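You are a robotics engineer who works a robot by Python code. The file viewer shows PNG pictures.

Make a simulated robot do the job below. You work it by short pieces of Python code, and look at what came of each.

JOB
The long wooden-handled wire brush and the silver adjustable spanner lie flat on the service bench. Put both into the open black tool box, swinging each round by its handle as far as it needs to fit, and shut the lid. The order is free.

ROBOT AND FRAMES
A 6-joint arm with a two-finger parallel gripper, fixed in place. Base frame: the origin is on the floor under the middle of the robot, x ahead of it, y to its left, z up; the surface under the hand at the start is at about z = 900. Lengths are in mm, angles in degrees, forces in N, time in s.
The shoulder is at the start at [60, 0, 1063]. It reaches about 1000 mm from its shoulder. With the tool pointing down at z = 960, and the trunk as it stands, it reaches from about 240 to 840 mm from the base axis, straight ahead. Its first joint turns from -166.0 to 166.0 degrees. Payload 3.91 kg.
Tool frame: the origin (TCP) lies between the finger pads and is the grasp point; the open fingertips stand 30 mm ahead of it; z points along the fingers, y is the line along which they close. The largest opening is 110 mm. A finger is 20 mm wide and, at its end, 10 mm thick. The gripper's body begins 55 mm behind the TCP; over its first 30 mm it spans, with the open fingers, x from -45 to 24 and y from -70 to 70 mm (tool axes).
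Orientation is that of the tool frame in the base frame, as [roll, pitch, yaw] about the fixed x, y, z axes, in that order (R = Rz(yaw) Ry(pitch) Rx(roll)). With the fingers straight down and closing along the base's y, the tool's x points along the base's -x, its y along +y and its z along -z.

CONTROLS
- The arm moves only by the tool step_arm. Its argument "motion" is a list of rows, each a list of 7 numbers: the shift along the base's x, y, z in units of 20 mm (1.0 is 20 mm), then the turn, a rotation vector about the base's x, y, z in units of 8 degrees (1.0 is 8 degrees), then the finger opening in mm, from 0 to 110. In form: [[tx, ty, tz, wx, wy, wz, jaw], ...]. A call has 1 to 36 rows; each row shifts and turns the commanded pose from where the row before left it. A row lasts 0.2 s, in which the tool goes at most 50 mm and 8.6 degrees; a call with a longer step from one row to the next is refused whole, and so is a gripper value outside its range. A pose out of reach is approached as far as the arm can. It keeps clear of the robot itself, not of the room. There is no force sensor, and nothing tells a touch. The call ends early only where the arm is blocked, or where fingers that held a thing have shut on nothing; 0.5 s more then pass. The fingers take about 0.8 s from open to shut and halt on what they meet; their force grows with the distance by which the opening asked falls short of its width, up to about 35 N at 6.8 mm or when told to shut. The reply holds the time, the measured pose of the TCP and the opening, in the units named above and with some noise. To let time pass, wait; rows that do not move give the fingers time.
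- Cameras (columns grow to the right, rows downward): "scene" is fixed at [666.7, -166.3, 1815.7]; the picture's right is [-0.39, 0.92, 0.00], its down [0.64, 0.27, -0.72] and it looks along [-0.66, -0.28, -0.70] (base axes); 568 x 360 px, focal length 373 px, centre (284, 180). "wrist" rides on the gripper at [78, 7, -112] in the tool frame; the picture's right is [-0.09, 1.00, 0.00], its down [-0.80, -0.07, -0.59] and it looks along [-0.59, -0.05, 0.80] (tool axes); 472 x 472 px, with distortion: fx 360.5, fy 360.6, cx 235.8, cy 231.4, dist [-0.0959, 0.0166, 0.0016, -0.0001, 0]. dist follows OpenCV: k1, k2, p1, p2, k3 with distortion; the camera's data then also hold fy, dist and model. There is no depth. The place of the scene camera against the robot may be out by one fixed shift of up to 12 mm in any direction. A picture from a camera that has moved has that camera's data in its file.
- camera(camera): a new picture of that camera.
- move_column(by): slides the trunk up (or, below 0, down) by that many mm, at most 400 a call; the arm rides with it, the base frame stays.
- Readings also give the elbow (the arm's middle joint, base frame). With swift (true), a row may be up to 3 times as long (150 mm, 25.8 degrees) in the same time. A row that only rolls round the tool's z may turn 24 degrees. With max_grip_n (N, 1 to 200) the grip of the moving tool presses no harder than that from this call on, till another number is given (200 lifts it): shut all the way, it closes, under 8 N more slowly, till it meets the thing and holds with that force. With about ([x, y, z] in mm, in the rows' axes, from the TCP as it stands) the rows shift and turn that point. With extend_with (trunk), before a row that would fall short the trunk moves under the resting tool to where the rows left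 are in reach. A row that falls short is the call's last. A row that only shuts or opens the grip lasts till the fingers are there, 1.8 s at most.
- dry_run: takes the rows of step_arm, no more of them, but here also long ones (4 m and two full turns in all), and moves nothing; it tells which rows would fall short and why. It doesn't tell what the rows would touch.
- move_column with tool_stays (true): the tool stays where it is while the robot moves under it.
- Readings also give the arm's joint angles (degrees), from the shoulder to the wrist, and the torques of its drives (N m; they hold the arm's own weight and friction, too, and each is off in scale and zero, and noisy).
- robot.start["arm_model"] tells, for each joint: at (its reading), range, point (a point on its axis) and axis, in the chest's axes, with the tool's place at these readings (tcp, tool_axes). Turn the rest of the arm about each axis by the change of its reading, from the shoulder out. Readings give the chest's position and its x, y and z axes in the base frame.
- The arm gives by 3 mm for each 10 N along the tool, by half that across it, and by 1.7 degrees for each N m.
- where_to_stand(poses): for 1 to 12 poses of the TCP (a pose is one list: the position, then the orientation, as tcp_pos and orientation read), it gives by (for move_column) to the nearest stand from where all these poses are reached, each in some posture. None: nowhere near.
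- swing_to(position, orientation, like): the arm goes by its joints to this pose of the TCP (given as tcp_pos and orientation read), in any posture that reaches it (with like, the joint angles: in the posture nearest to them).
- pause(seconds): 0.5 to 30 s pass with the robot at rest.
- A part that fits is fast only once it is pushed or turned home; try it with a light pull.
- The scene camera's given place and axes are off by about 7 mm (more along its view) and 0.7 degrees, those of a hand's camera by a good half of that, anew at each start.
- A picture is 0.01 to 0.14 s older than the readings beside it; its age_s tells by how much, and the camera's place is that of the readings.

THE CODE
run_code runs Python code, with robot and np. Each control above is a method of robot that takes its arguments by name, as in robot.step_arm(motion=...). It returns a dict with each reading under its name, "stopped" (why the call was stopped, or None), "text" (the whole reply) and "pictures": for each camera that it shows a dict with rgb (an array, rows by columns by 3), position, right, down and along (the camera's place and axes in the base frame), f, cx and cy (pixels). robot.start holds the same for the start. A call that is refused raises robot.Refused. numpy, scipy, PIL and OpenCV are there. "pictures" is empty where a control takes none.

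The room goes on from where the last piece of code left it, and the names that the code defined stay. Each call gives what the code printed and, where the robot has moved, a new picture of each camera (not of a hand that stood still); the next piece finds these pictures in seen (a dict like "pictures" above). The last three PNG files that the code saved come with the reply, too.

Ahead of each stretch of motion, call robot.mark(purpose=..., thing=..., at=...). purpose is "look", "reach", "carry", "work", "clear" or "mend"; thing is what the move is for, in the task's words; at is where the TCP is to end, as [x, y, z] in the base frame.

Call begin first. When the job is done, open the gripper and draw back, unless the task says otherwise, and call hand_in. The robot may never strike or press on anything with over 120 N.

Request:
begin()

```text
The code runs in /workdir/runs/start0.
time_s: 0.0
tcp_pos: [198.9, -298.2, 1343.5]
orientation: [-179.9, 0.0, -179.9]
finger_gap: 110.0
joint angles: [53.3, 1.7, 0.0, 71.7, 0.0, 106.6, -53.3]
joint torques: [-0.82, -7.12, -0.16, -7.09, -0.81, -0.03, -0.04]
elbow: [37.6, 31.6, 1496.8]
trunk travel left (down, up): [-478.0, 62.0]
chest position: [-0.3, 0.2, 1063.1]
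chest axes: [[1.0, -0.0002, 0.0002], [0.0002, 1.0, 0.0006], [-0.0002, -0.0006, 1.0]]
at 0 s; pictures: scene, wrist
```

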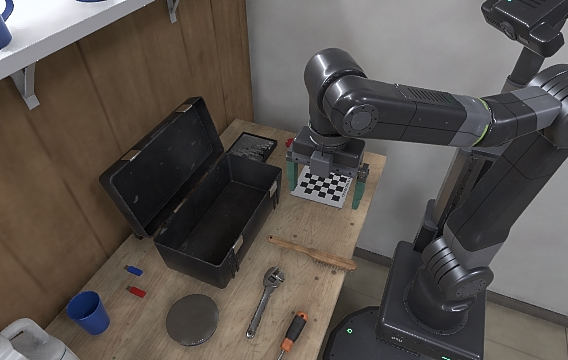

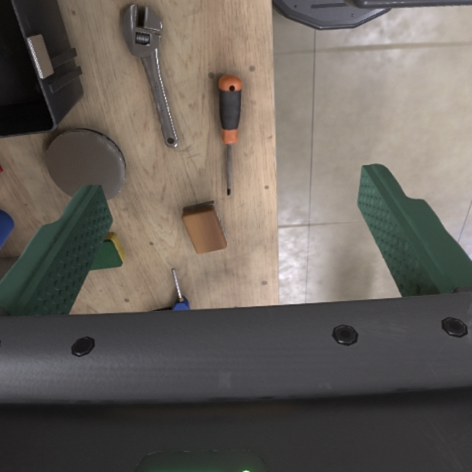

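```python
import numpy as np, cv2, os
from PIL import Image
s=robot.start
for k,v in s.items():
    if k!='pictures': print(k,v)
for n,p in s['pictures'].items():
    print(n,{k:(v if k!='rgb' else v.shape) for k,v in p.items()})
print(os.listdir('.'))
S0=s['pictures']['scene'];W0=s['pictures']['wrist']
Image.fromarray(S0['rgb']).resize((568*3,360*3),Image.LANCZOS).save('s.png')
Image.fromarray(S0['rgb'][80:360,90:390]).resize((1500,1400),Image.LANCZOS).save('s2.png')
Image.fromarray(W0['rgb']).resize((472*3,472*3),Image.LANCZOS).save('w.png')
```

```text
stopped None
text time_s: 0.0
tcp_pos: [198.9, -298.2, 1343.5]
orientation: [-179.9, 0.0, -179.9]
finger_gap: 110.0
joint angles: [53.3, 1.7, 0.0, 71.7, 0.0, 106.6, -53.3]
joint torques: [-0.82, -7.12, -0.16, -7.09, -0.81, -0.03, -0.04]
elbow: [37.6, 31.6, 1496.8]
trunk travel left (down, up): [-478.0, 62.0]
chest position: [-0.3, 0.2, 1063.1]
chest axes: [[1.0, -0.0002, 0.0002], [0.0002, 1.0, 0.0006], [-0.0002, -0.0006, 1.0]]
time_s 0.0
tcp_pos [198.9, -298.2, 1343.5]
orientation [-179.9, 0.0, -179.9]
finger_gap 110.0
joint angles [53.3, 1.7, 0.0, 71.7, 0.0, 106.6, -53.3]
joint torques [-0.82, -7.12, -0.16, -7.09, -0.81, -0.03, -0.04]
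elbow [37.6, 31.6, 1496.8]
trunk travel left (down, up) [-478.0, 62.0]
chest position [-0.3, 0.2, 1063.1]
chest axes [[1.0, -0.0002, 0.0002], [0.0002, 1.0, 0.0006], [-0.0002, -0.0006, 1.0]]
arm_model {'at': [53.32, 1.69, 0.0, 71.74, 0.0, 106.57, -53.31], 'range': [[-164.0, 164.0], [-84.0, 118.0], [0.0, 0.0], [2.0, 152.0], [-164.0, 164.0], [-115.0, 115.0], [-172.0, 172.0]], 'point': [[60.2, 0.5, -179.9], [60.2, 0.6, 0.1], [62.5, -2.3, 129.1], [38.0, 30.8, 431.4], [112.5, -69.2, 416.3], [200.5, -296.2, 486.3], [200.4, -296.2, 416.3]], 'axis': [[-0.0002, -0.0006, -1.0], [0.802, 0.5973, -0.0005], [0.0, 0.0, 0.0], [0.802, 0.5973, -0.0005], [0.5726, -0.7685, 0.2855], [0.802, 0.5973, -0.0006], [-0.0003, -0.0006, -1.0]], 'slides': [False, False, False, False, False, False, False], 'tcp': [200.4, -296.3, 281.3], 'tool_axes': [[-1.0, 0.0002, 0.0003], [0.0002, 1.0, -0.0006], [-0.0003, -0.0006, -1.0]]}
scene {'position': array([ 666.7, -166.3, 1815.7]), 'right': array([-0.3929,  0.9196,  0.    ]), 'down': array([ 0.6393,  0.2731, -0.7189]), 'along': array([-0.661 , -0.2825, -0.6952]), 'f': 372.6, 'cx': 284.0, 'cy': 180.0, 'age_s': 0.092, 'rgb': (360, 568, 3)}
wrist {'position': array([ 121.2, -289.7, 1455.6]), 'right': array([0.0875, 0.9962, 0.0012]), 'down': array([ 0.8014, -0.071 ,  0.5938]), 'along': array([ 0.5917, -0.0509, -0.8046]), 'f': 360.5, 'cx': 235.8, 'cy': 231.4, 'fy': 360.6, 'dist': array([-0.0959,  0.0166,  0.0016, -0.0001,  0.    ]), 'model': 'radial', 'age_s': 0.089, 'rgb': (472, 472, 3)}
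['now.json', '.link', '.new', '.mark', '.shown', 'printed.txt', 'pics']
at 0 s; pictures: s.png, s2.png, w.png
```

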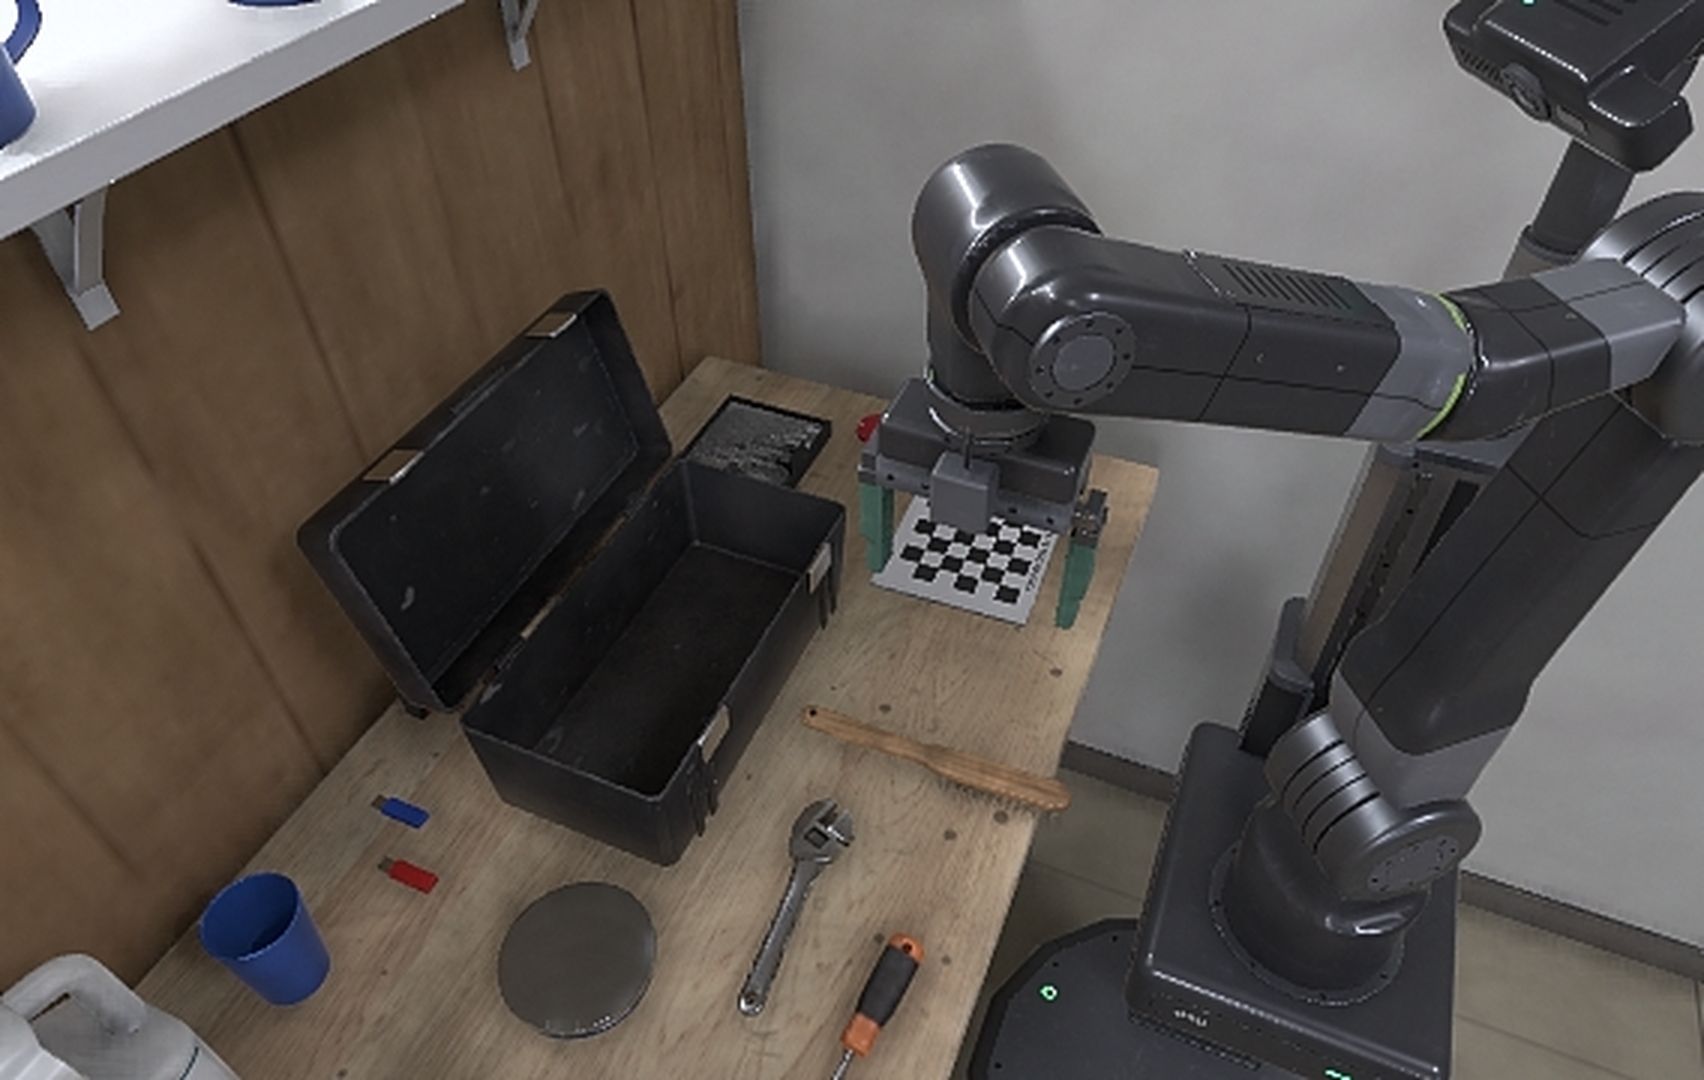

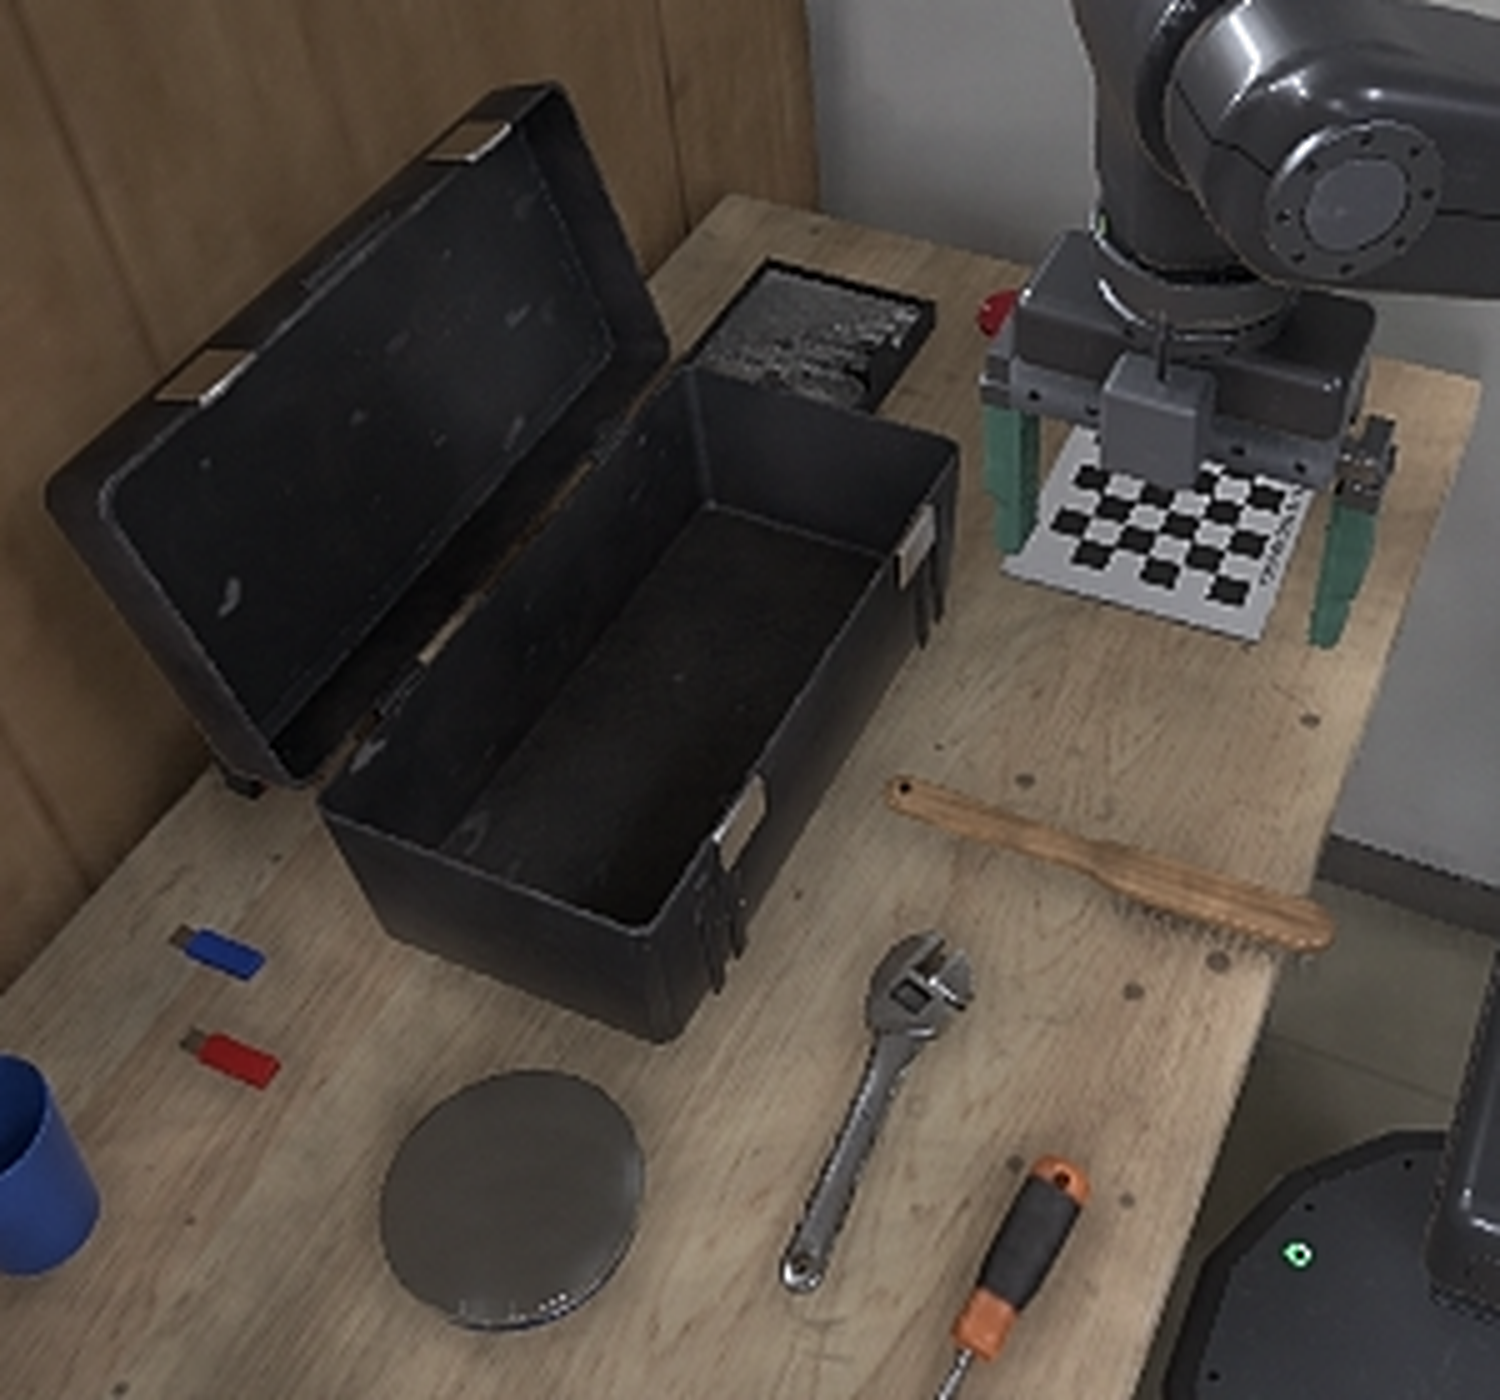

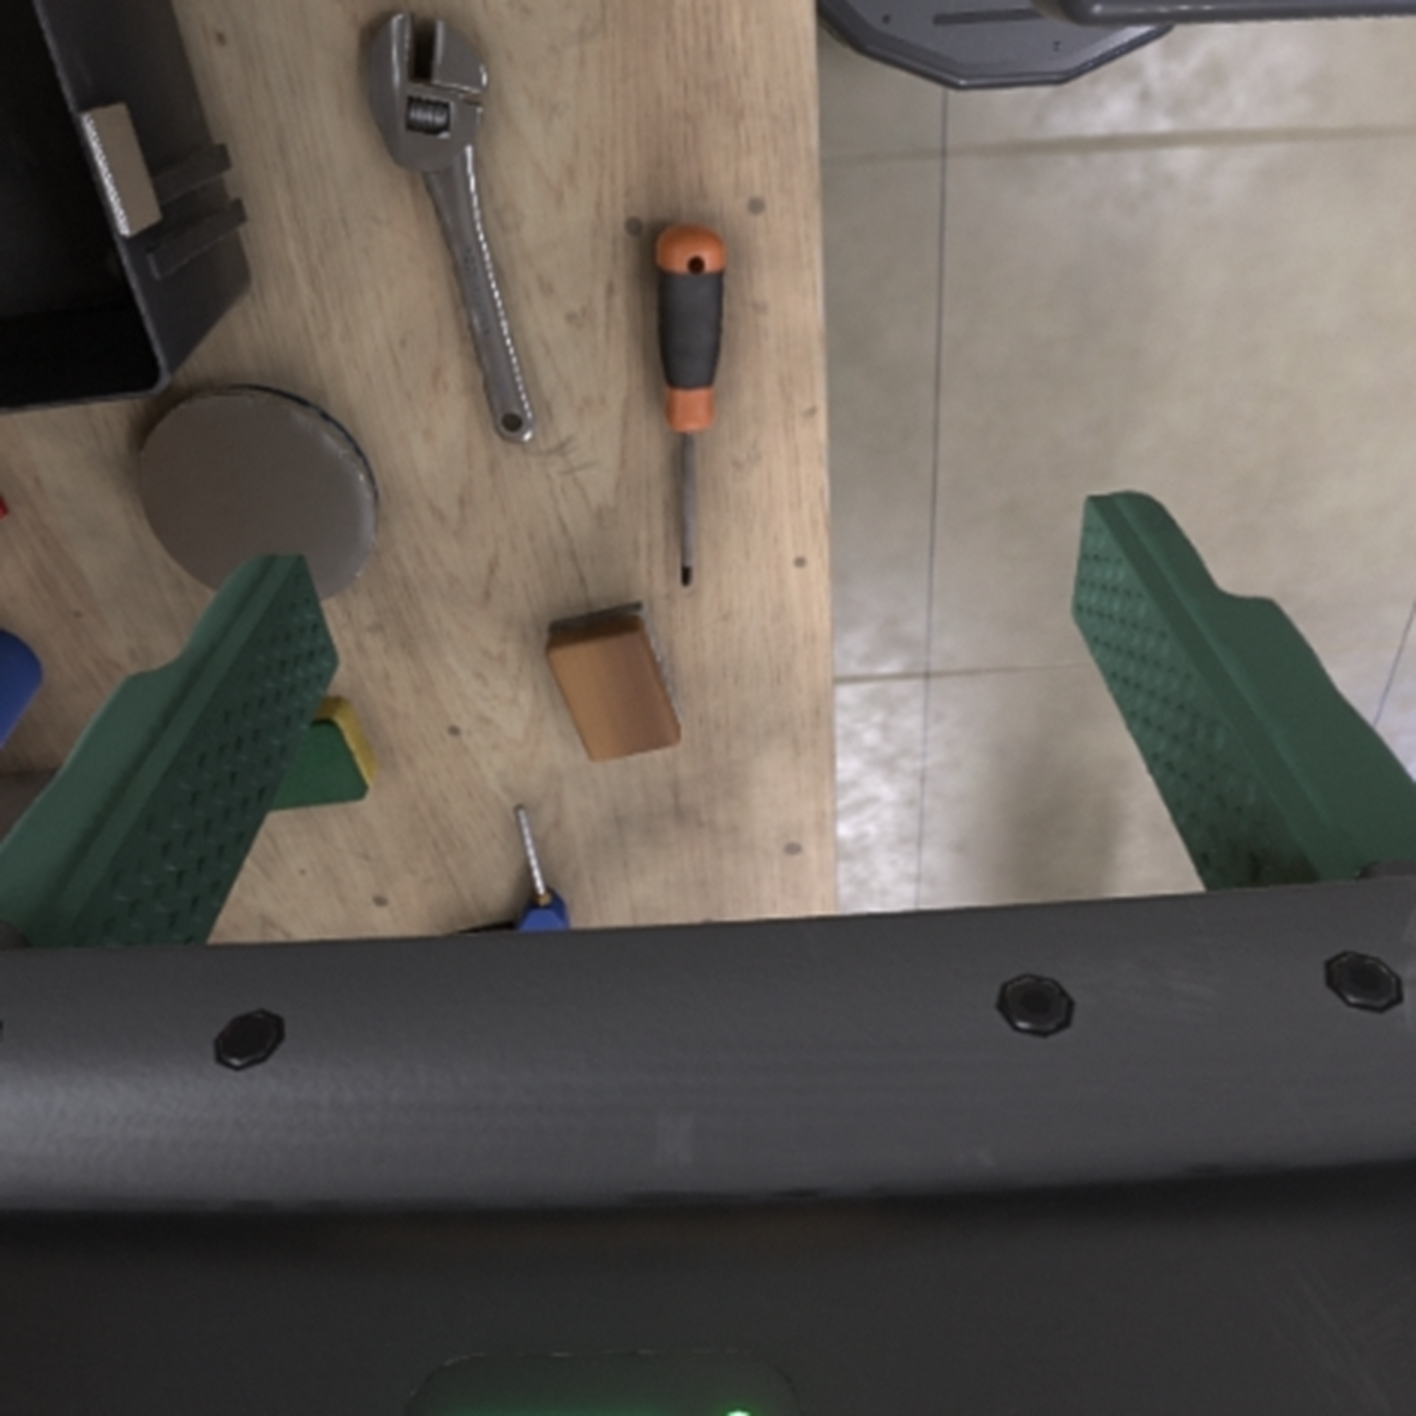

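```python
from scipy.spatial.transform import Rotation as Rot, Slerp
from scipy.optimize import least_squares
np.set_printoptions(precision=1,suppress=True)
def camR(p): return np.array([p['right'],p['down'],p['along']])
def ray(p,u,v):
    K=np.array([[p['f'],0,p['cx']],[0,p.get('fy',p['f']),p['cy']],[0,0,1.]])
    d=np.array(p.get('dist',np.zeros(5)),float)
    x,y=cv2.undistortPoints(np.array([[[u,v]]],float),K,d).ravel()
    r=camR(p).T@np.array([x,y,1]); return np.array(p['position'],float), r/np.linalg.norm(r)
def onz(p,u,v,z):
    o,r=ray(p,u,v); return o+r*(z-o[2])/r[2]
def proj(p,X):
    X=np.atleast_2d(np.array(X,float)); c=(X-p['position'])@camR(p).T
    K=np.array([[p['f'],0,p['cx']],[0,p.get('fy',p['f']),p['cy']],[0,0,1.]])
    d=np.array(p.get('dist',np.zeros(5)),float)
    return cv2.projectPoints(c,np.zeros(3),np.zeros(3),K,d)[0].reshape(-1,2)
def tri(*obs):
    A=np.zeros((3,3));b=np.zeros(3);rs=[]
    for p,u,v in obs:
        o,r=ray(p,u,v);M=np.eye(3)-np.outer(r,r);A+=M;b+=M@o;rs.append((M,o))
    X=np.linalg.solve(A,b);return X,np.array([np.linalg.norm(M@(X-o)) for M,o in rs])
def avg(cam,n=6):
    ps=[robot.camera(camera=cam)['pictures'][cam] for i in range(n)]
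    p=dict(ps[-1]);p['rgb']=np.mean([q['rgb'] for q in ps],0).astype(np.float32)
    for k in ['position','right','down','along']: p[k]=np.mean([q[k] for q in ps],0)
    return p
def crop(p,x0,y0,x1,y1,k,name,g=1.0,pts=None,grid=True,lines=None):
    im=np.clip(255*(np.array(p['rgb'],float)[y0:y1,x0:x1]/255)**g,0,255).astype(np.uint8)
    im=cv2.resize(im,None,fx=k,fy=k,interpolation=cv2.INTER_CUBIC)
    f=lambda u,v:(int(round((u-x0+.5)*k-.5)),int(round((v-y0+.5)*k-.5)))
    if grid:
        st=10 if k>=5 else 20
        for u in range((x0//st+1)*st,x1,st):
            a=f(u,y0);cv2.line(im,(a[0],0),(a[0],8),(255,255,0),1);cv2.putText(im,str(u),(a[0]-12,20),0,.4,(255,255,0),1)
        for v in range((y0//st+1)*st,y1,st):
            a=f(x0,v);cv2.line(im,(0,a[1]),(8,a[1]),(255,255,0),1);cv2.putText(im,str(v),(10,a[1]+4),0,.4,(255,255,0),1)
    if pts is not None:
        for u,v in proj(p,pts): cv2.circle(im,f(u,v),3,(255,0,0),-1)
    if lines is not None:
        for L in lines:
            L=np.array(L,float);L=np.concatenate([np.linspace(a,b,10) for a,b in zip(L[:-1],L[1:])])
            q=proj(p,L)
            for a,b in zip(q[:-1],q[1:]):
                if np.abs([a,b]).max()<900: cv2.line(im,f(*a),f(*b),(0,255,0),1)
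    Image.fromarray(im).save(name)
S=avg('scene',10);W=avg('wrist',4)
s2=lambda x,y:(S,90+(x+.5)/5-.5,80+(y+.5)/5-.5)
w3=lambda x,y:(W,(x+.5)/3-.5,(y+.5)/3-.5)
pairs={'sp hole':((801,1267),(511,421)),'worm':((910,993),(428,116)),'knot1':((1016,1164),(633,226)),'knot2':((1127,1199),(756,205)),'sd hole':((1062,1180),(696,264)),'spot':((799,893),(220,38)),'rim corner':((648,932),(162,390)),'latch end':((727,872),(160,222)),'latch end2':((763,778),(124,103))}
for k,(a,b) in pairs.items(): print(k,*tri(s2(*a),w3(*b)),onz(*s2(*a),900),onz(*w3(*b),900))
crop(S,90,85,300,300,6,'a.png',.55)
crop(S,230,220,370,360,9,'b.png',.8)
```

```text
sp hole [ 333.2 -407.3  905.3] [6.6 6.6] [ 331.6 -401.8  900. ] [ 336.1 -415.3  900. ]
worm [ 179.1 -416.8  916.8] [5.3 5.3] [ 170.4 -415.9  900. ] [ 181.2 -426.4  900. ]
knot1 [ 240.3 -330.4  899.8] [6.3 6.3] [ 239.9 -324.   900. ] [ 241.2 -336.7  900. ]
knot2 [ 235.7 -270.4  899.2] [5.5 5.5] [ 235.  -264.9  900. ] [ 236.6 -275.9  900. ]
sd hole [ 253.6 -300.6  930.5] [6.1 6.1] [ 238.6 -299.   900. ] [ 262.4 -307.6  900. ]
spot [ 136.6 -507.2  903.9] [5.8 5.8] [ 136.  -502.4  900. ] [ 136.5 -515.1  900. ]
rim corner [ 257.1 -521.3 1028.5] [7.6 7.6] [ 193.4 -569.7  900. ] [ 298.1 -602.2  900. ]
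latch end [ 196.2 -512.3 1002.5] [6.6 6.6] [ 139.6 -547.9  900. ] [ 212.8 -571.7  900. ]
latch end2 [ 149.4 -508.5 1021.6] [0.3 0.3] [  70.2 -560.6  900. ] [ 157.2 -570.2  900. ]
at 0 s; pictures: a.png, b.png
```

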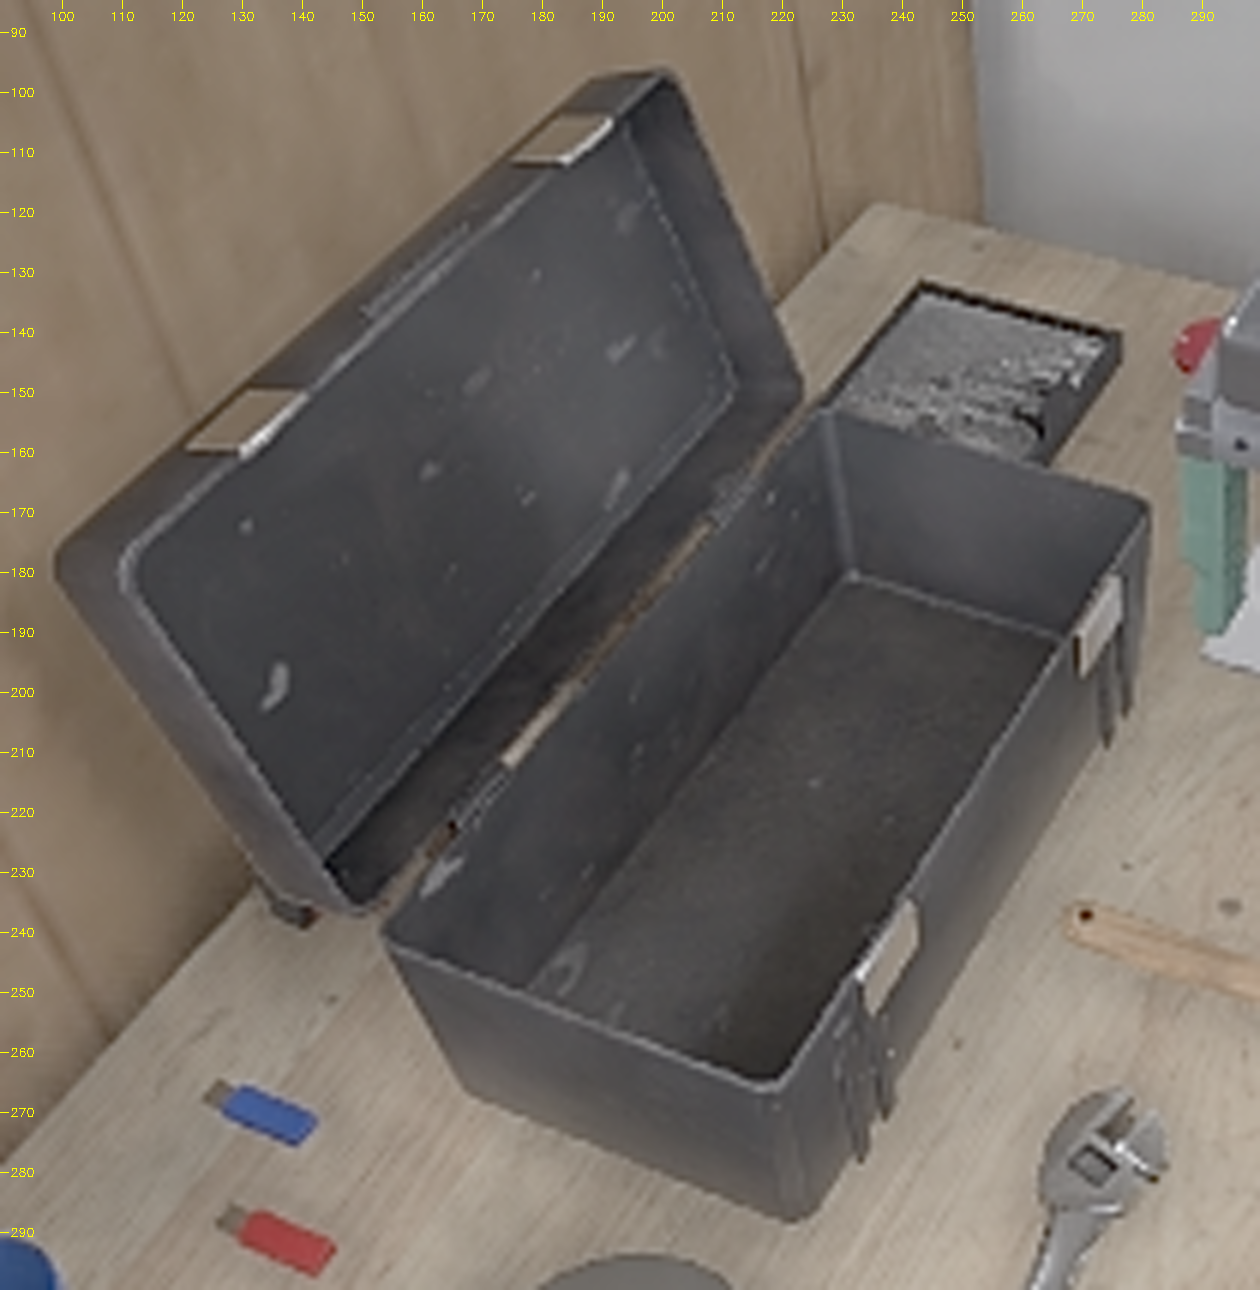

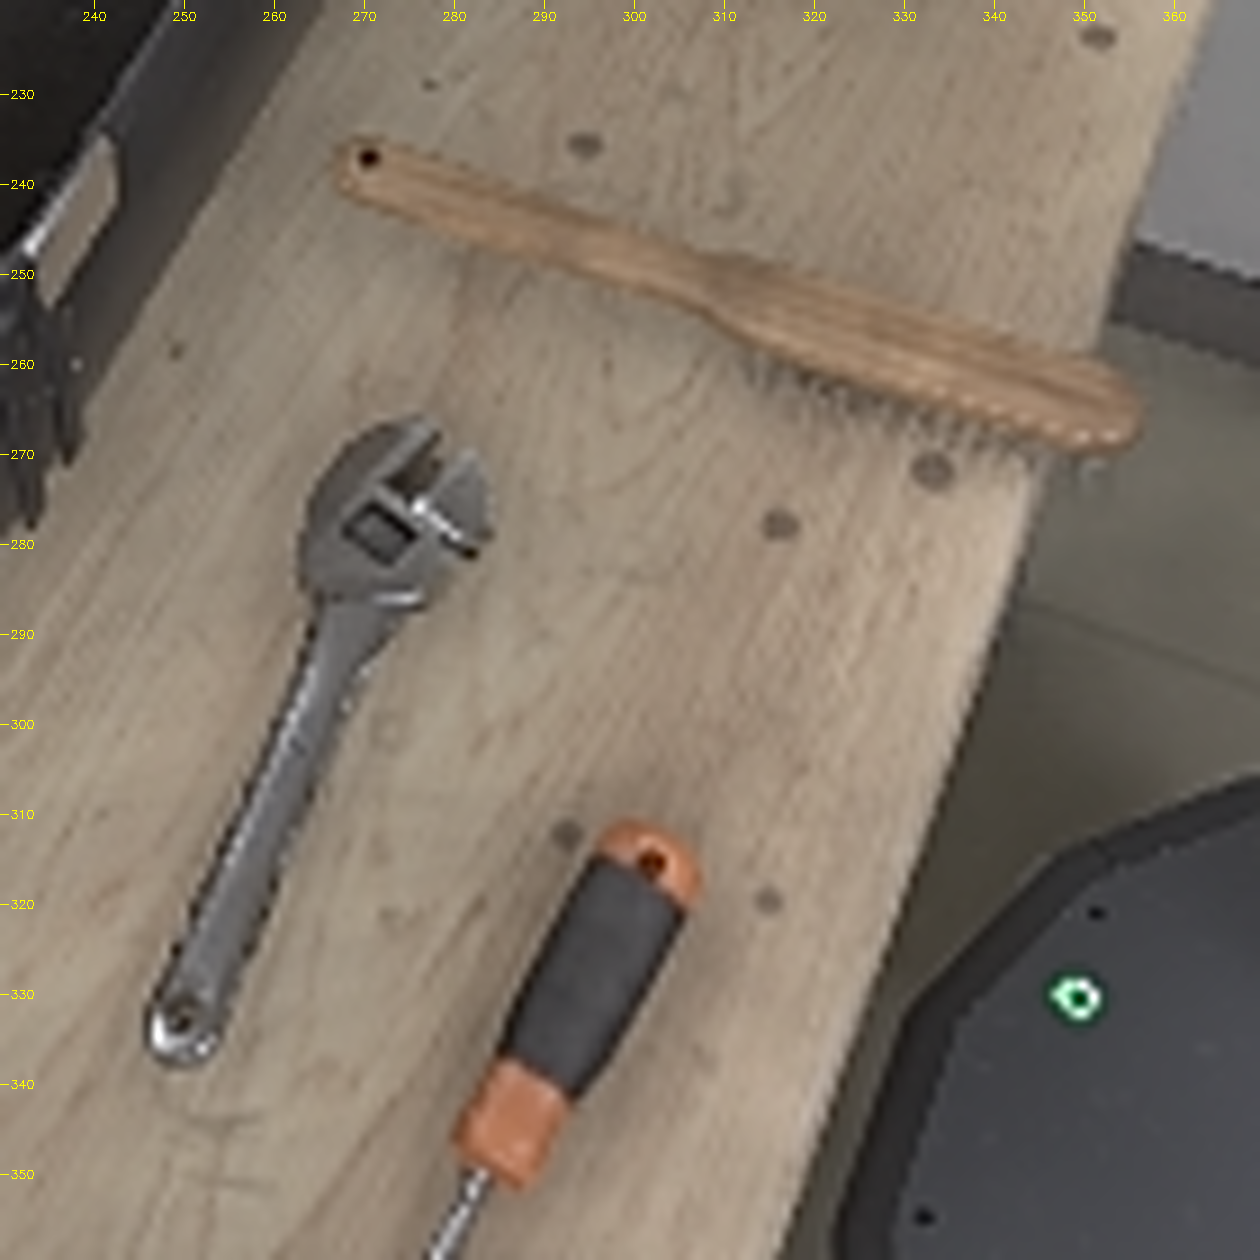

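```python
for z in (1015,1025):
  print('z',z)
  for n,(u,v) in {'rim FR(near front)':(219,267),'rim near back':(152,241),'rim far back':(226,152),'rim far front':(282,168)}.items(): print(n,onz(S,u,v,z))
for n,(u,v) in {'bot near front':(223,290),'bot near back':(167,266),'in far back':(232,180.5),'bench far back':(235,118),'bench back':(95,273),'bench front':(345,272),'sp head':(278,266),'sp end':(249.5,337.5)}.items(): print(n,onz(S,u,v,900))
for z in (910,920,935,945):
  print(z,[onz(S,u,v,z) for u,v in [(267,237),(270.5,237),(310,250.5),(356,264)]])
for x in (250,260,):
  for n,(u,v) in {'lid near top rim':(109,179),'lid near top outer':(98,178),'lid near bot rim':(149,238)}.items():
    o,r=ray(S,u,v);print(x,n,o+r*(x-o[0])/r[0])
for x in (-110,-100,):
  for n,(u,v) in {'lid far top rim':(201,96),'lid far top outer':(188,97),'lid far bot rim':(224,150)}.items():
    o,r=ray(S,u,v);print(x,n,o+r*(x-o[0])/r[0])
for n,(x,y,z) in {'sp tip':(420,15,912),'neck':(450,175,908),'hole':(511,421,908),'end':(517,443,905),'L':(463,300,905),'R':(508,295,905),'headL':(370,85,912),'headR':(488,85,912)}.items(): print(n,onz(*w3(x,y),z))
crop(W,0,0,200,170,7,'a.png',.6)
```

```text
z 1015
rim FR(near front) [ 255.5 -518.1 1015. ]
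rim near back [ 255.8 -721.4 1015. ]
rim far back [-142.4 -723.5 1015. ]
rim far front [-142.9 -519.2 1015. ]
z 1025
rim FR(near front) [ 260.7 -513.7 1025. ]
rim near back [ 260.9 -714.5 1025. ]
rim far back [-132.3 -716.5 1025. ]
rim far front [-132.7 -514.8 1025. ]
bot near front [ 255.  -521.9  900. ]
bot near back [ 251.9 -706.7  900. ]
in far back [-129.5 -706.2  900. ]
bench far back [-471.9 -880.4  900. ]
bench back [ 350.4 -879.1  900. ]
bench front [  71.3 -234.   900. ]
sp head [ 127.4 -415.4  900. ]
sp end [ 341.9 -397.5  900. ]
910 [array([  53.4, -484.3,  910. ]), array([  49.2, -474.6,  910. ]), array([  48.4, -347.9,  910. ]), array([  40.4, -212. ,  910. ])]
920 [array([  60.1, -480.8,  920. ]), array([  56. , -471.1,  920. ]), array([  55.2, -345.9,  920. ]), array([  47.3, -211.5,  920. ])]
935 [array([  70.3, -475.5,  935. ]), array([  66.2, -466. ,  935. ]), array([  65.5, -342.9,  935. ]), array([  57.7, -210.7,  935. ])]
945 [array([  77.1, -472. ,  945. ]), array([  73.1, -462.6,  945. ]), array([  72.3, -340.9,  945. ]), array([  64.6, -210.2,  945. ])]
250 lid near top rim [ 250.  -789.5 1211.6]
250 lid near top outer [ 250.  -827.5 1200.5]
250 lid near bot rim [ 250.  -736.2 1013.3]
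260 lid near top rim [ 260.  -774.5 1226.1]
260 lid near top outer [ 260.  -811.6 1215.3]
260 lid near bot rim [ 260.  -722.5 1032.5]
-110 lid far top rim [-110.  -760.4 1238.7]
-110 lid far top outer [-110.  -808.2 1223.9]
-110 lid far bot rim [-110.  -707.8 1053.2]
-100 lid far top rim [-100.  -752.8 1246.1]
-100 lid far top outer [-100.  -799.9 1231.5]
-100 lid far bot rim [-100.  -700.8 1063. ]
sp tip [ 138.3 -418.1  912. ]
neck [ 207.2 -419.6  908. ]
hole [ 333.  -413.5  908. ]
end [ 347.  -413.3  905. ]
L [ 267.6 -426.4  905. ]
R [ 267.4 -403.2  905. ]
headL [ 163.9 -447.1  912. ]
headR [ 170.  -393.4  912. ]
at 0 s; pictures: a.png
```

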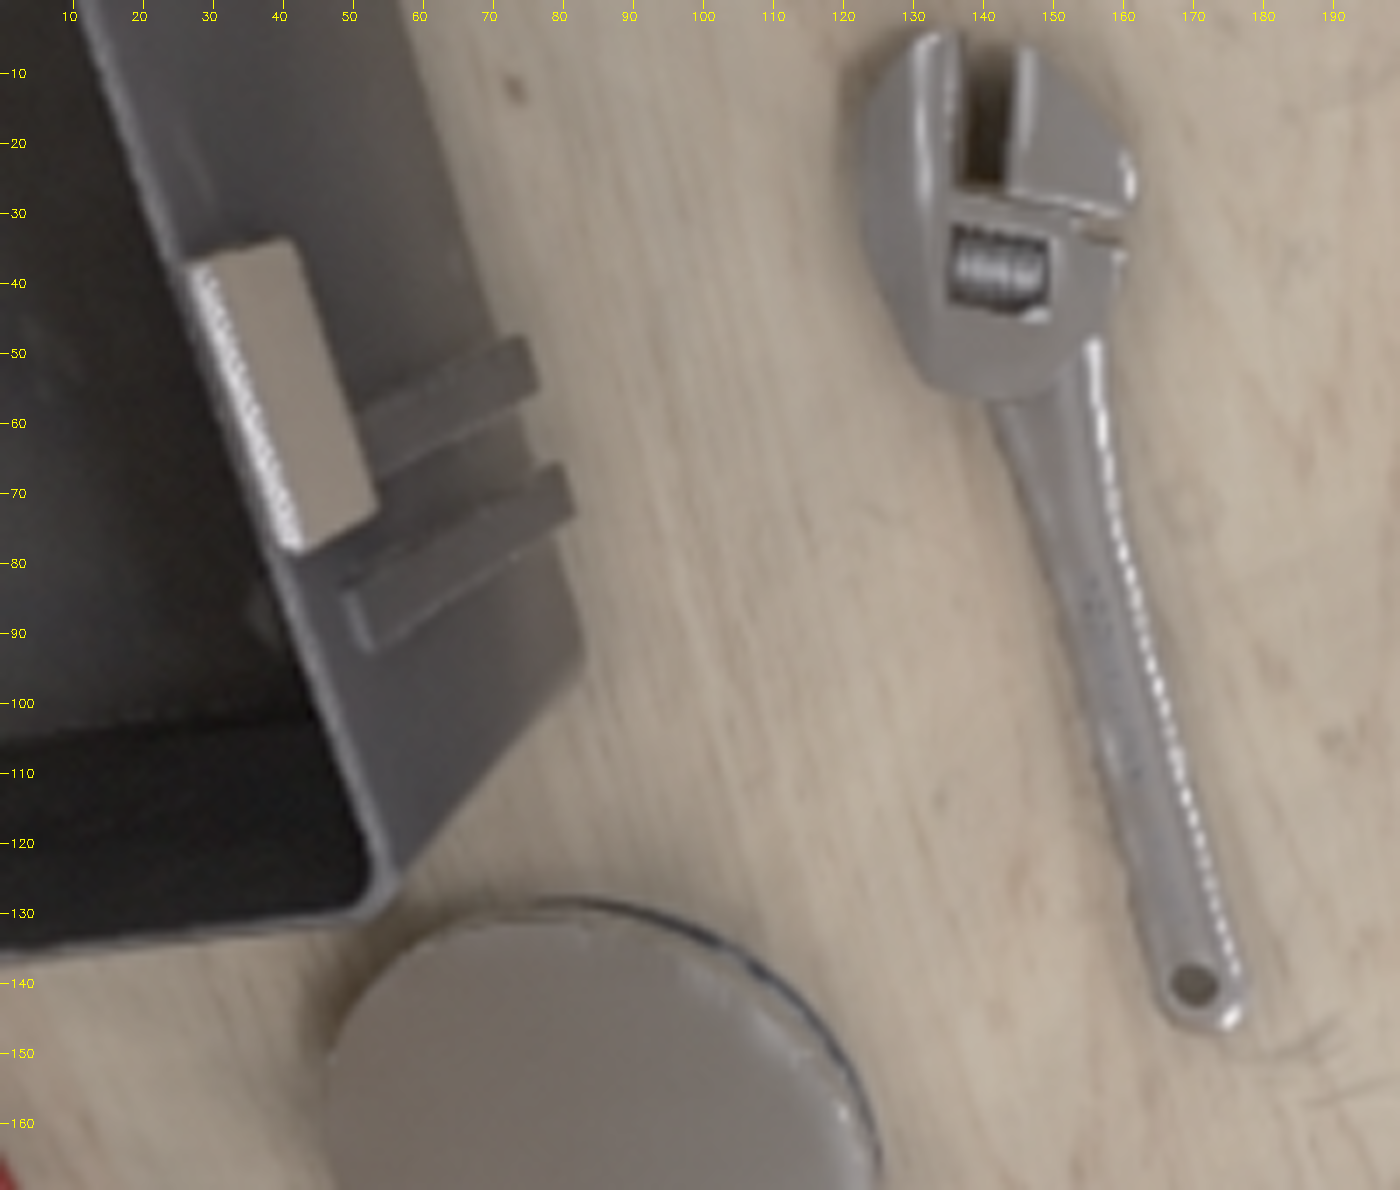

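```python
def ony(p,u,v,y):
    o,r=ray(p,u,v); return o+r*(y-o[1])/r[1]
for n,(u,v) in {'bracket1 bot':(32,108),'bracket2 bot':(173,22),'wall corner':(253,121)}.items(): print(n,ony(S,u,v,-885),ony(S,u,v,-920))
for y in (-680,-720,-760,-800): print('shelf front low edge',ony(S,0,79,y),ony(S,150,3,y))
def Rof(o): return Rot.from_euler('xyz',o,degrees=True)
def eul(R): return R.as_euler('xyz',degrees=True)
def down(yaw): return Rof([180,0,yaw])
cur={'p':np.array(s['tcp_pos'],float),'R':Rof(s['orientation']),'j':110.}
def rows_from(P,Rs,J,st=None):
    st=st or cur;p,R=st['p'],st['R'];rows=[]
    for q,Q,j in zip(P,Rs,J):
        rows.append([*((q-p)/20),*((Q*R.inv()).as_rotvec(degrees=True)/8),float(j)]);p,R=q,Q
    return [[float(x) for x in r] for r in rows]
def plan(pts,R1=None,j1=None,v=35,w=7.5,rspan=(0,1),jspan=(0,1),rad=40,st=None,n=None):
    st=st or cur
    pts=[st['p']]+[np.array(q,float) for q in pts]
    R1=st['R'] if R1 is None else R1;j1=st['j'] if j1 is None else j1
    D=[pts[0]]
    for a,b,c in zip(pts[:-2],pts[1:-1],pts[2:]):
        la,lc=np.linalg.norm(a-b),np.linalg.norm(c-b);r=min(rad,la/2,lc/2)
        A=b+(a-b)/la*r;C=b+(c-b)/lc*r
        for t in np.linspace(0,1,12): D.append((1-t)**2*A+2*t*(1-t)*b+t*t*C)
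    D.append(pts[-1]);D=np.array(D);L=np.r_[0,np.cumsum(np.linalg.norm(np.diff(D,axis=0),axis=1))]
    rv=(R1*st['R'].inv()).as_rotvec(degrees=True);ang=np.linalg.norm(rv)
    n=n or int(np.ceil(max(L[-1]/v,ang/w/(rspan[1]-rspan[0]))+1.6))
    wt=np.minimum(1,np.minimum(np.arange(n)+.75,n-np.arange(n)-.25)/2.0);T=np.cumsum(wt)/wt.sum()
    P=np.array([np.interp(T*L[-1],L,D[:,i]) for i in range(3)]).T
    f=lambda t,sp:float(np.clip((t-sp[0])/(sp[1]-sp[0]),0,1))
    return P,[Rot.from_rotvec(rv*f(t,rspan),degrees=True)*st['R'] for t in T],[st['j']+(j1-st['j'])*f(t,jspan) for t in T]
log=[]
def run(P,Rs,J,**kw):
    r=robot.step_arm(motion=rows_from(P,Rs,J),**kw)
    if r['stopped']: 
        print('STOPPED',r['stopped']);cur.update(p=np.array(r['tcp_pos']),R=Rof(r['orientation']),j=J[-1])
    else: cur.update(p=np.array(P[-1],float),R=Rs[-1],j=J[-1])
    log.append(r);print({k:r[k] for k in ['time_s','tcp_pos','orientation','finger_gap','joint angles','joint torques']});return r
def dry(P,Rs,J): print(robot.dry_run(motion=rows_from(P,Rs,J))['text'])
print(robot.where_to_stand(poses=[[235,-415,932,180,0,180],[130,-600,935,180,0,180],[65,-360,945,180,0,90],[20,-640,950,180,0,180],[65,-800,1230,180,0,180],[65,-800,1300,180,0,180],[65,-490,1060,110,0,0],[65,-490,1060,-110,0,180]])['text'])
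pl=plan([[235,-413,1090]],down(180),60);dry(*pl);print(len(pl[0]))
crop(S,270,90,390,220,9,'a.png',.6,pts=[[198.9,-353.2,1313.5],[198.9,-243.2,1313.5],[198.9,-298.2,1398.5],[243.9,-298.2,1398.5]])
crop(W,0,130,472,340,3,'b.png',.8,pts=[[198.9+a,-298.2+b,1313.5] for a in (-10,0,10) for b in (-55,55)])
```

```text
bracket1 bot [ 277.2 -885.  1398. ] [ 258.2 -920.  1377.7]
bracket2 bot [-204.6 -885.  1398.4] [-247.1 -920.  1378.1]
wall corner [-636.8 -885.   777. ] [-700.2 -920.   726.4]
shelf front low edge [ 406.9 -680.  1572.6] [  97.4 -680.  1571.1]
shelf front low edge [ 386.7 -720.  1553.7] [  53.1 -720.  1552.1]
shelf front low edge [ 366.4 -760.  1534.8] [   8.7 -760.  1533.1]
shelf front low edge [ 346.2 -800.  1515.9] [ -35.6 -800.  1514. ]
by: None
every row is in reach
10
at 0 s; pictures: scene, wrist, a.png, b.png
```

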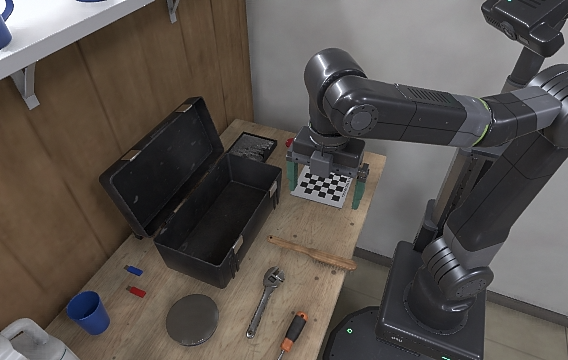

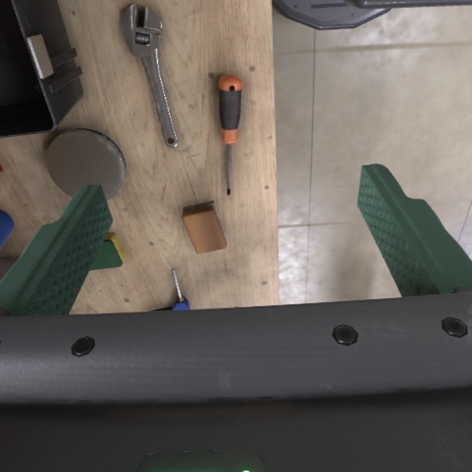

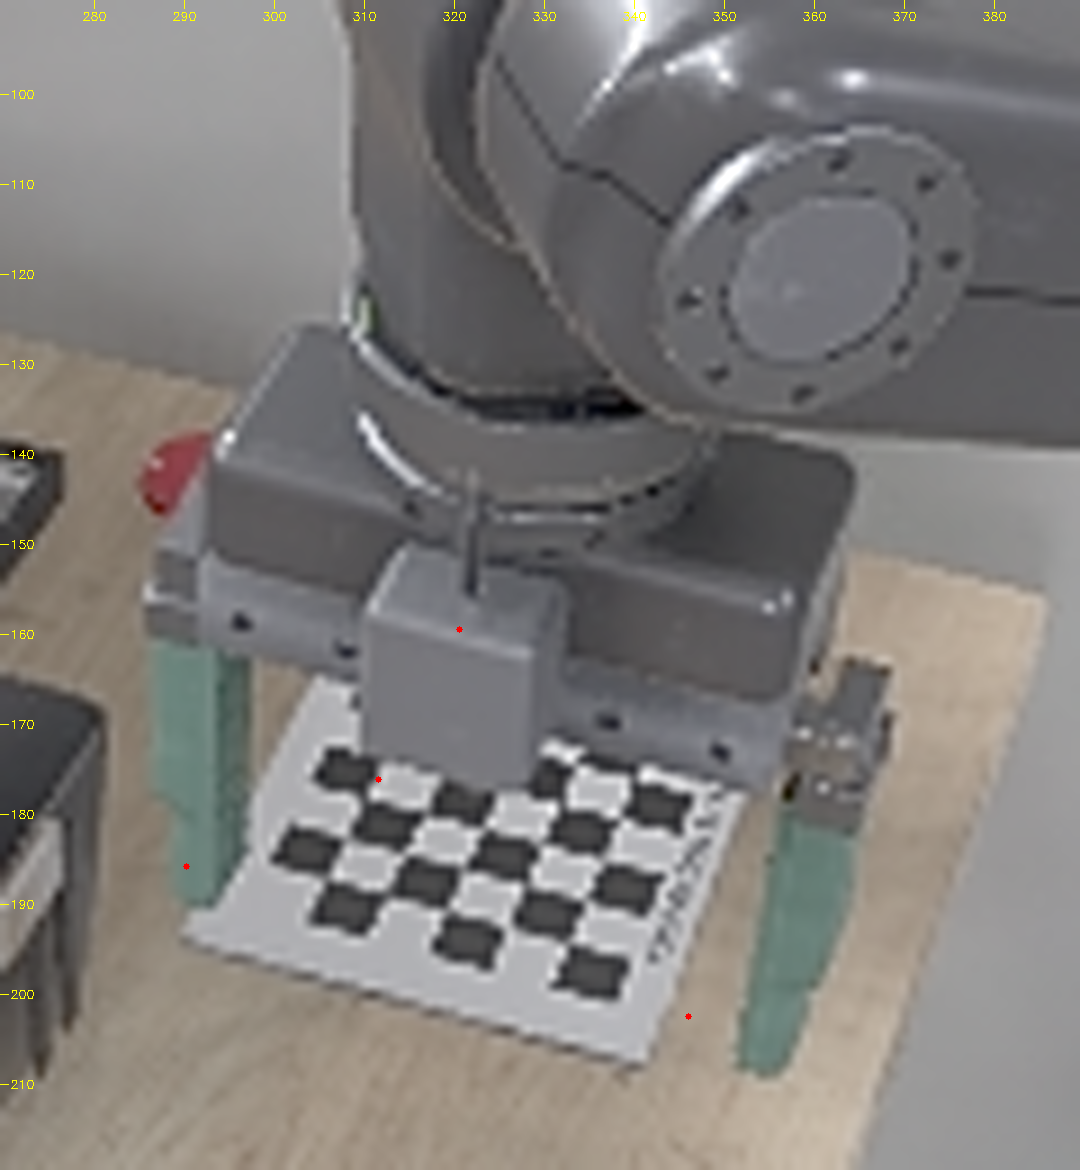

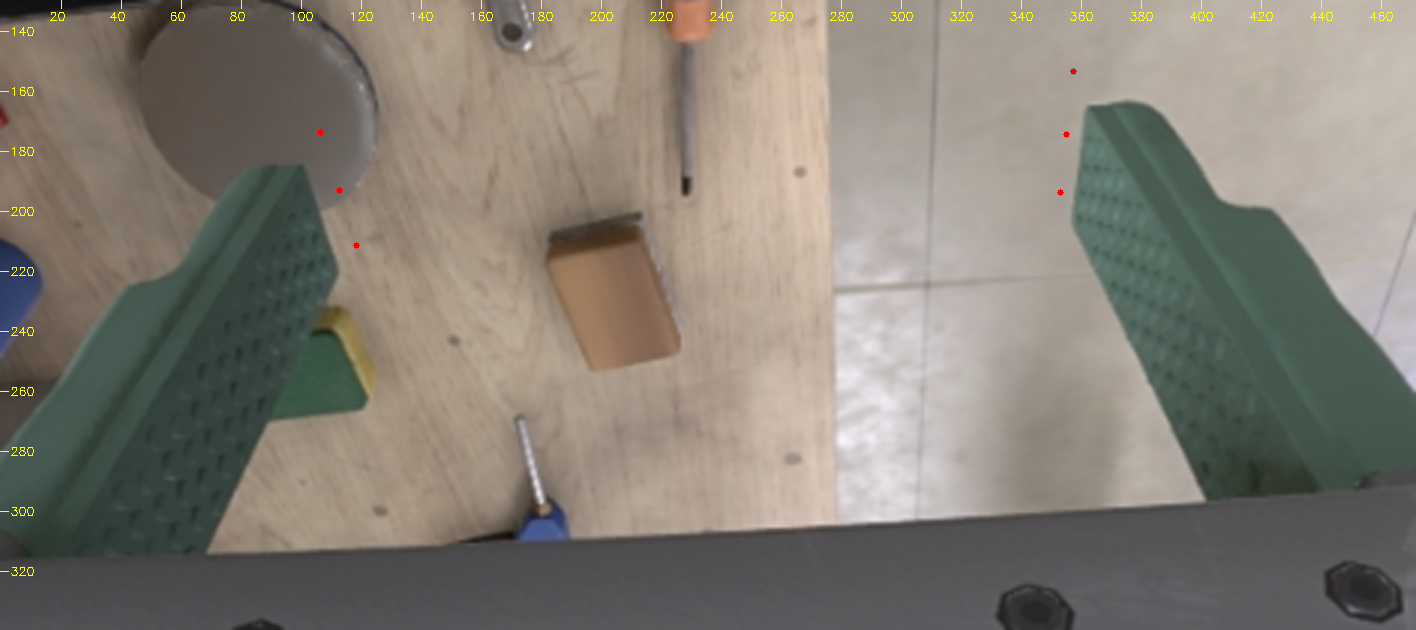

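```python
robot.mark(purpose='reach',thing='silver adjustable spanner',at=[233,-417,932])
r=run(*plan([[233,-417,1100],[233,-417,1030]],down(182),56,rad=70))
W1=avg('wrist',4);S1=avg('scene',6);r1=r
crop(W1,0,0,472,340,3,'a.png',.8,pts=[[207.2,-419.6,908],[333,-413.5,908],[233,-417,905]])
crop(S1,200,170,360,350,7,'b.png',.7)
```

```text
{'time_s': 3.7, 'tcp_pos': [233.4, -414.4, 1030.6], 'orientation': [179.8, -0.1, -178.1], 'finger_gap': 54.9, 'joint angles': [59.1, 28.6, 0.0, 92.3, 0.1, 59.4, -60.9], 'joint torques': [-0.24, -15.37, -0.38, -5.1, -0.74, -0.12, -0.03]}
at 4 s; pictures: scene, wrist, a.png, b.png
```

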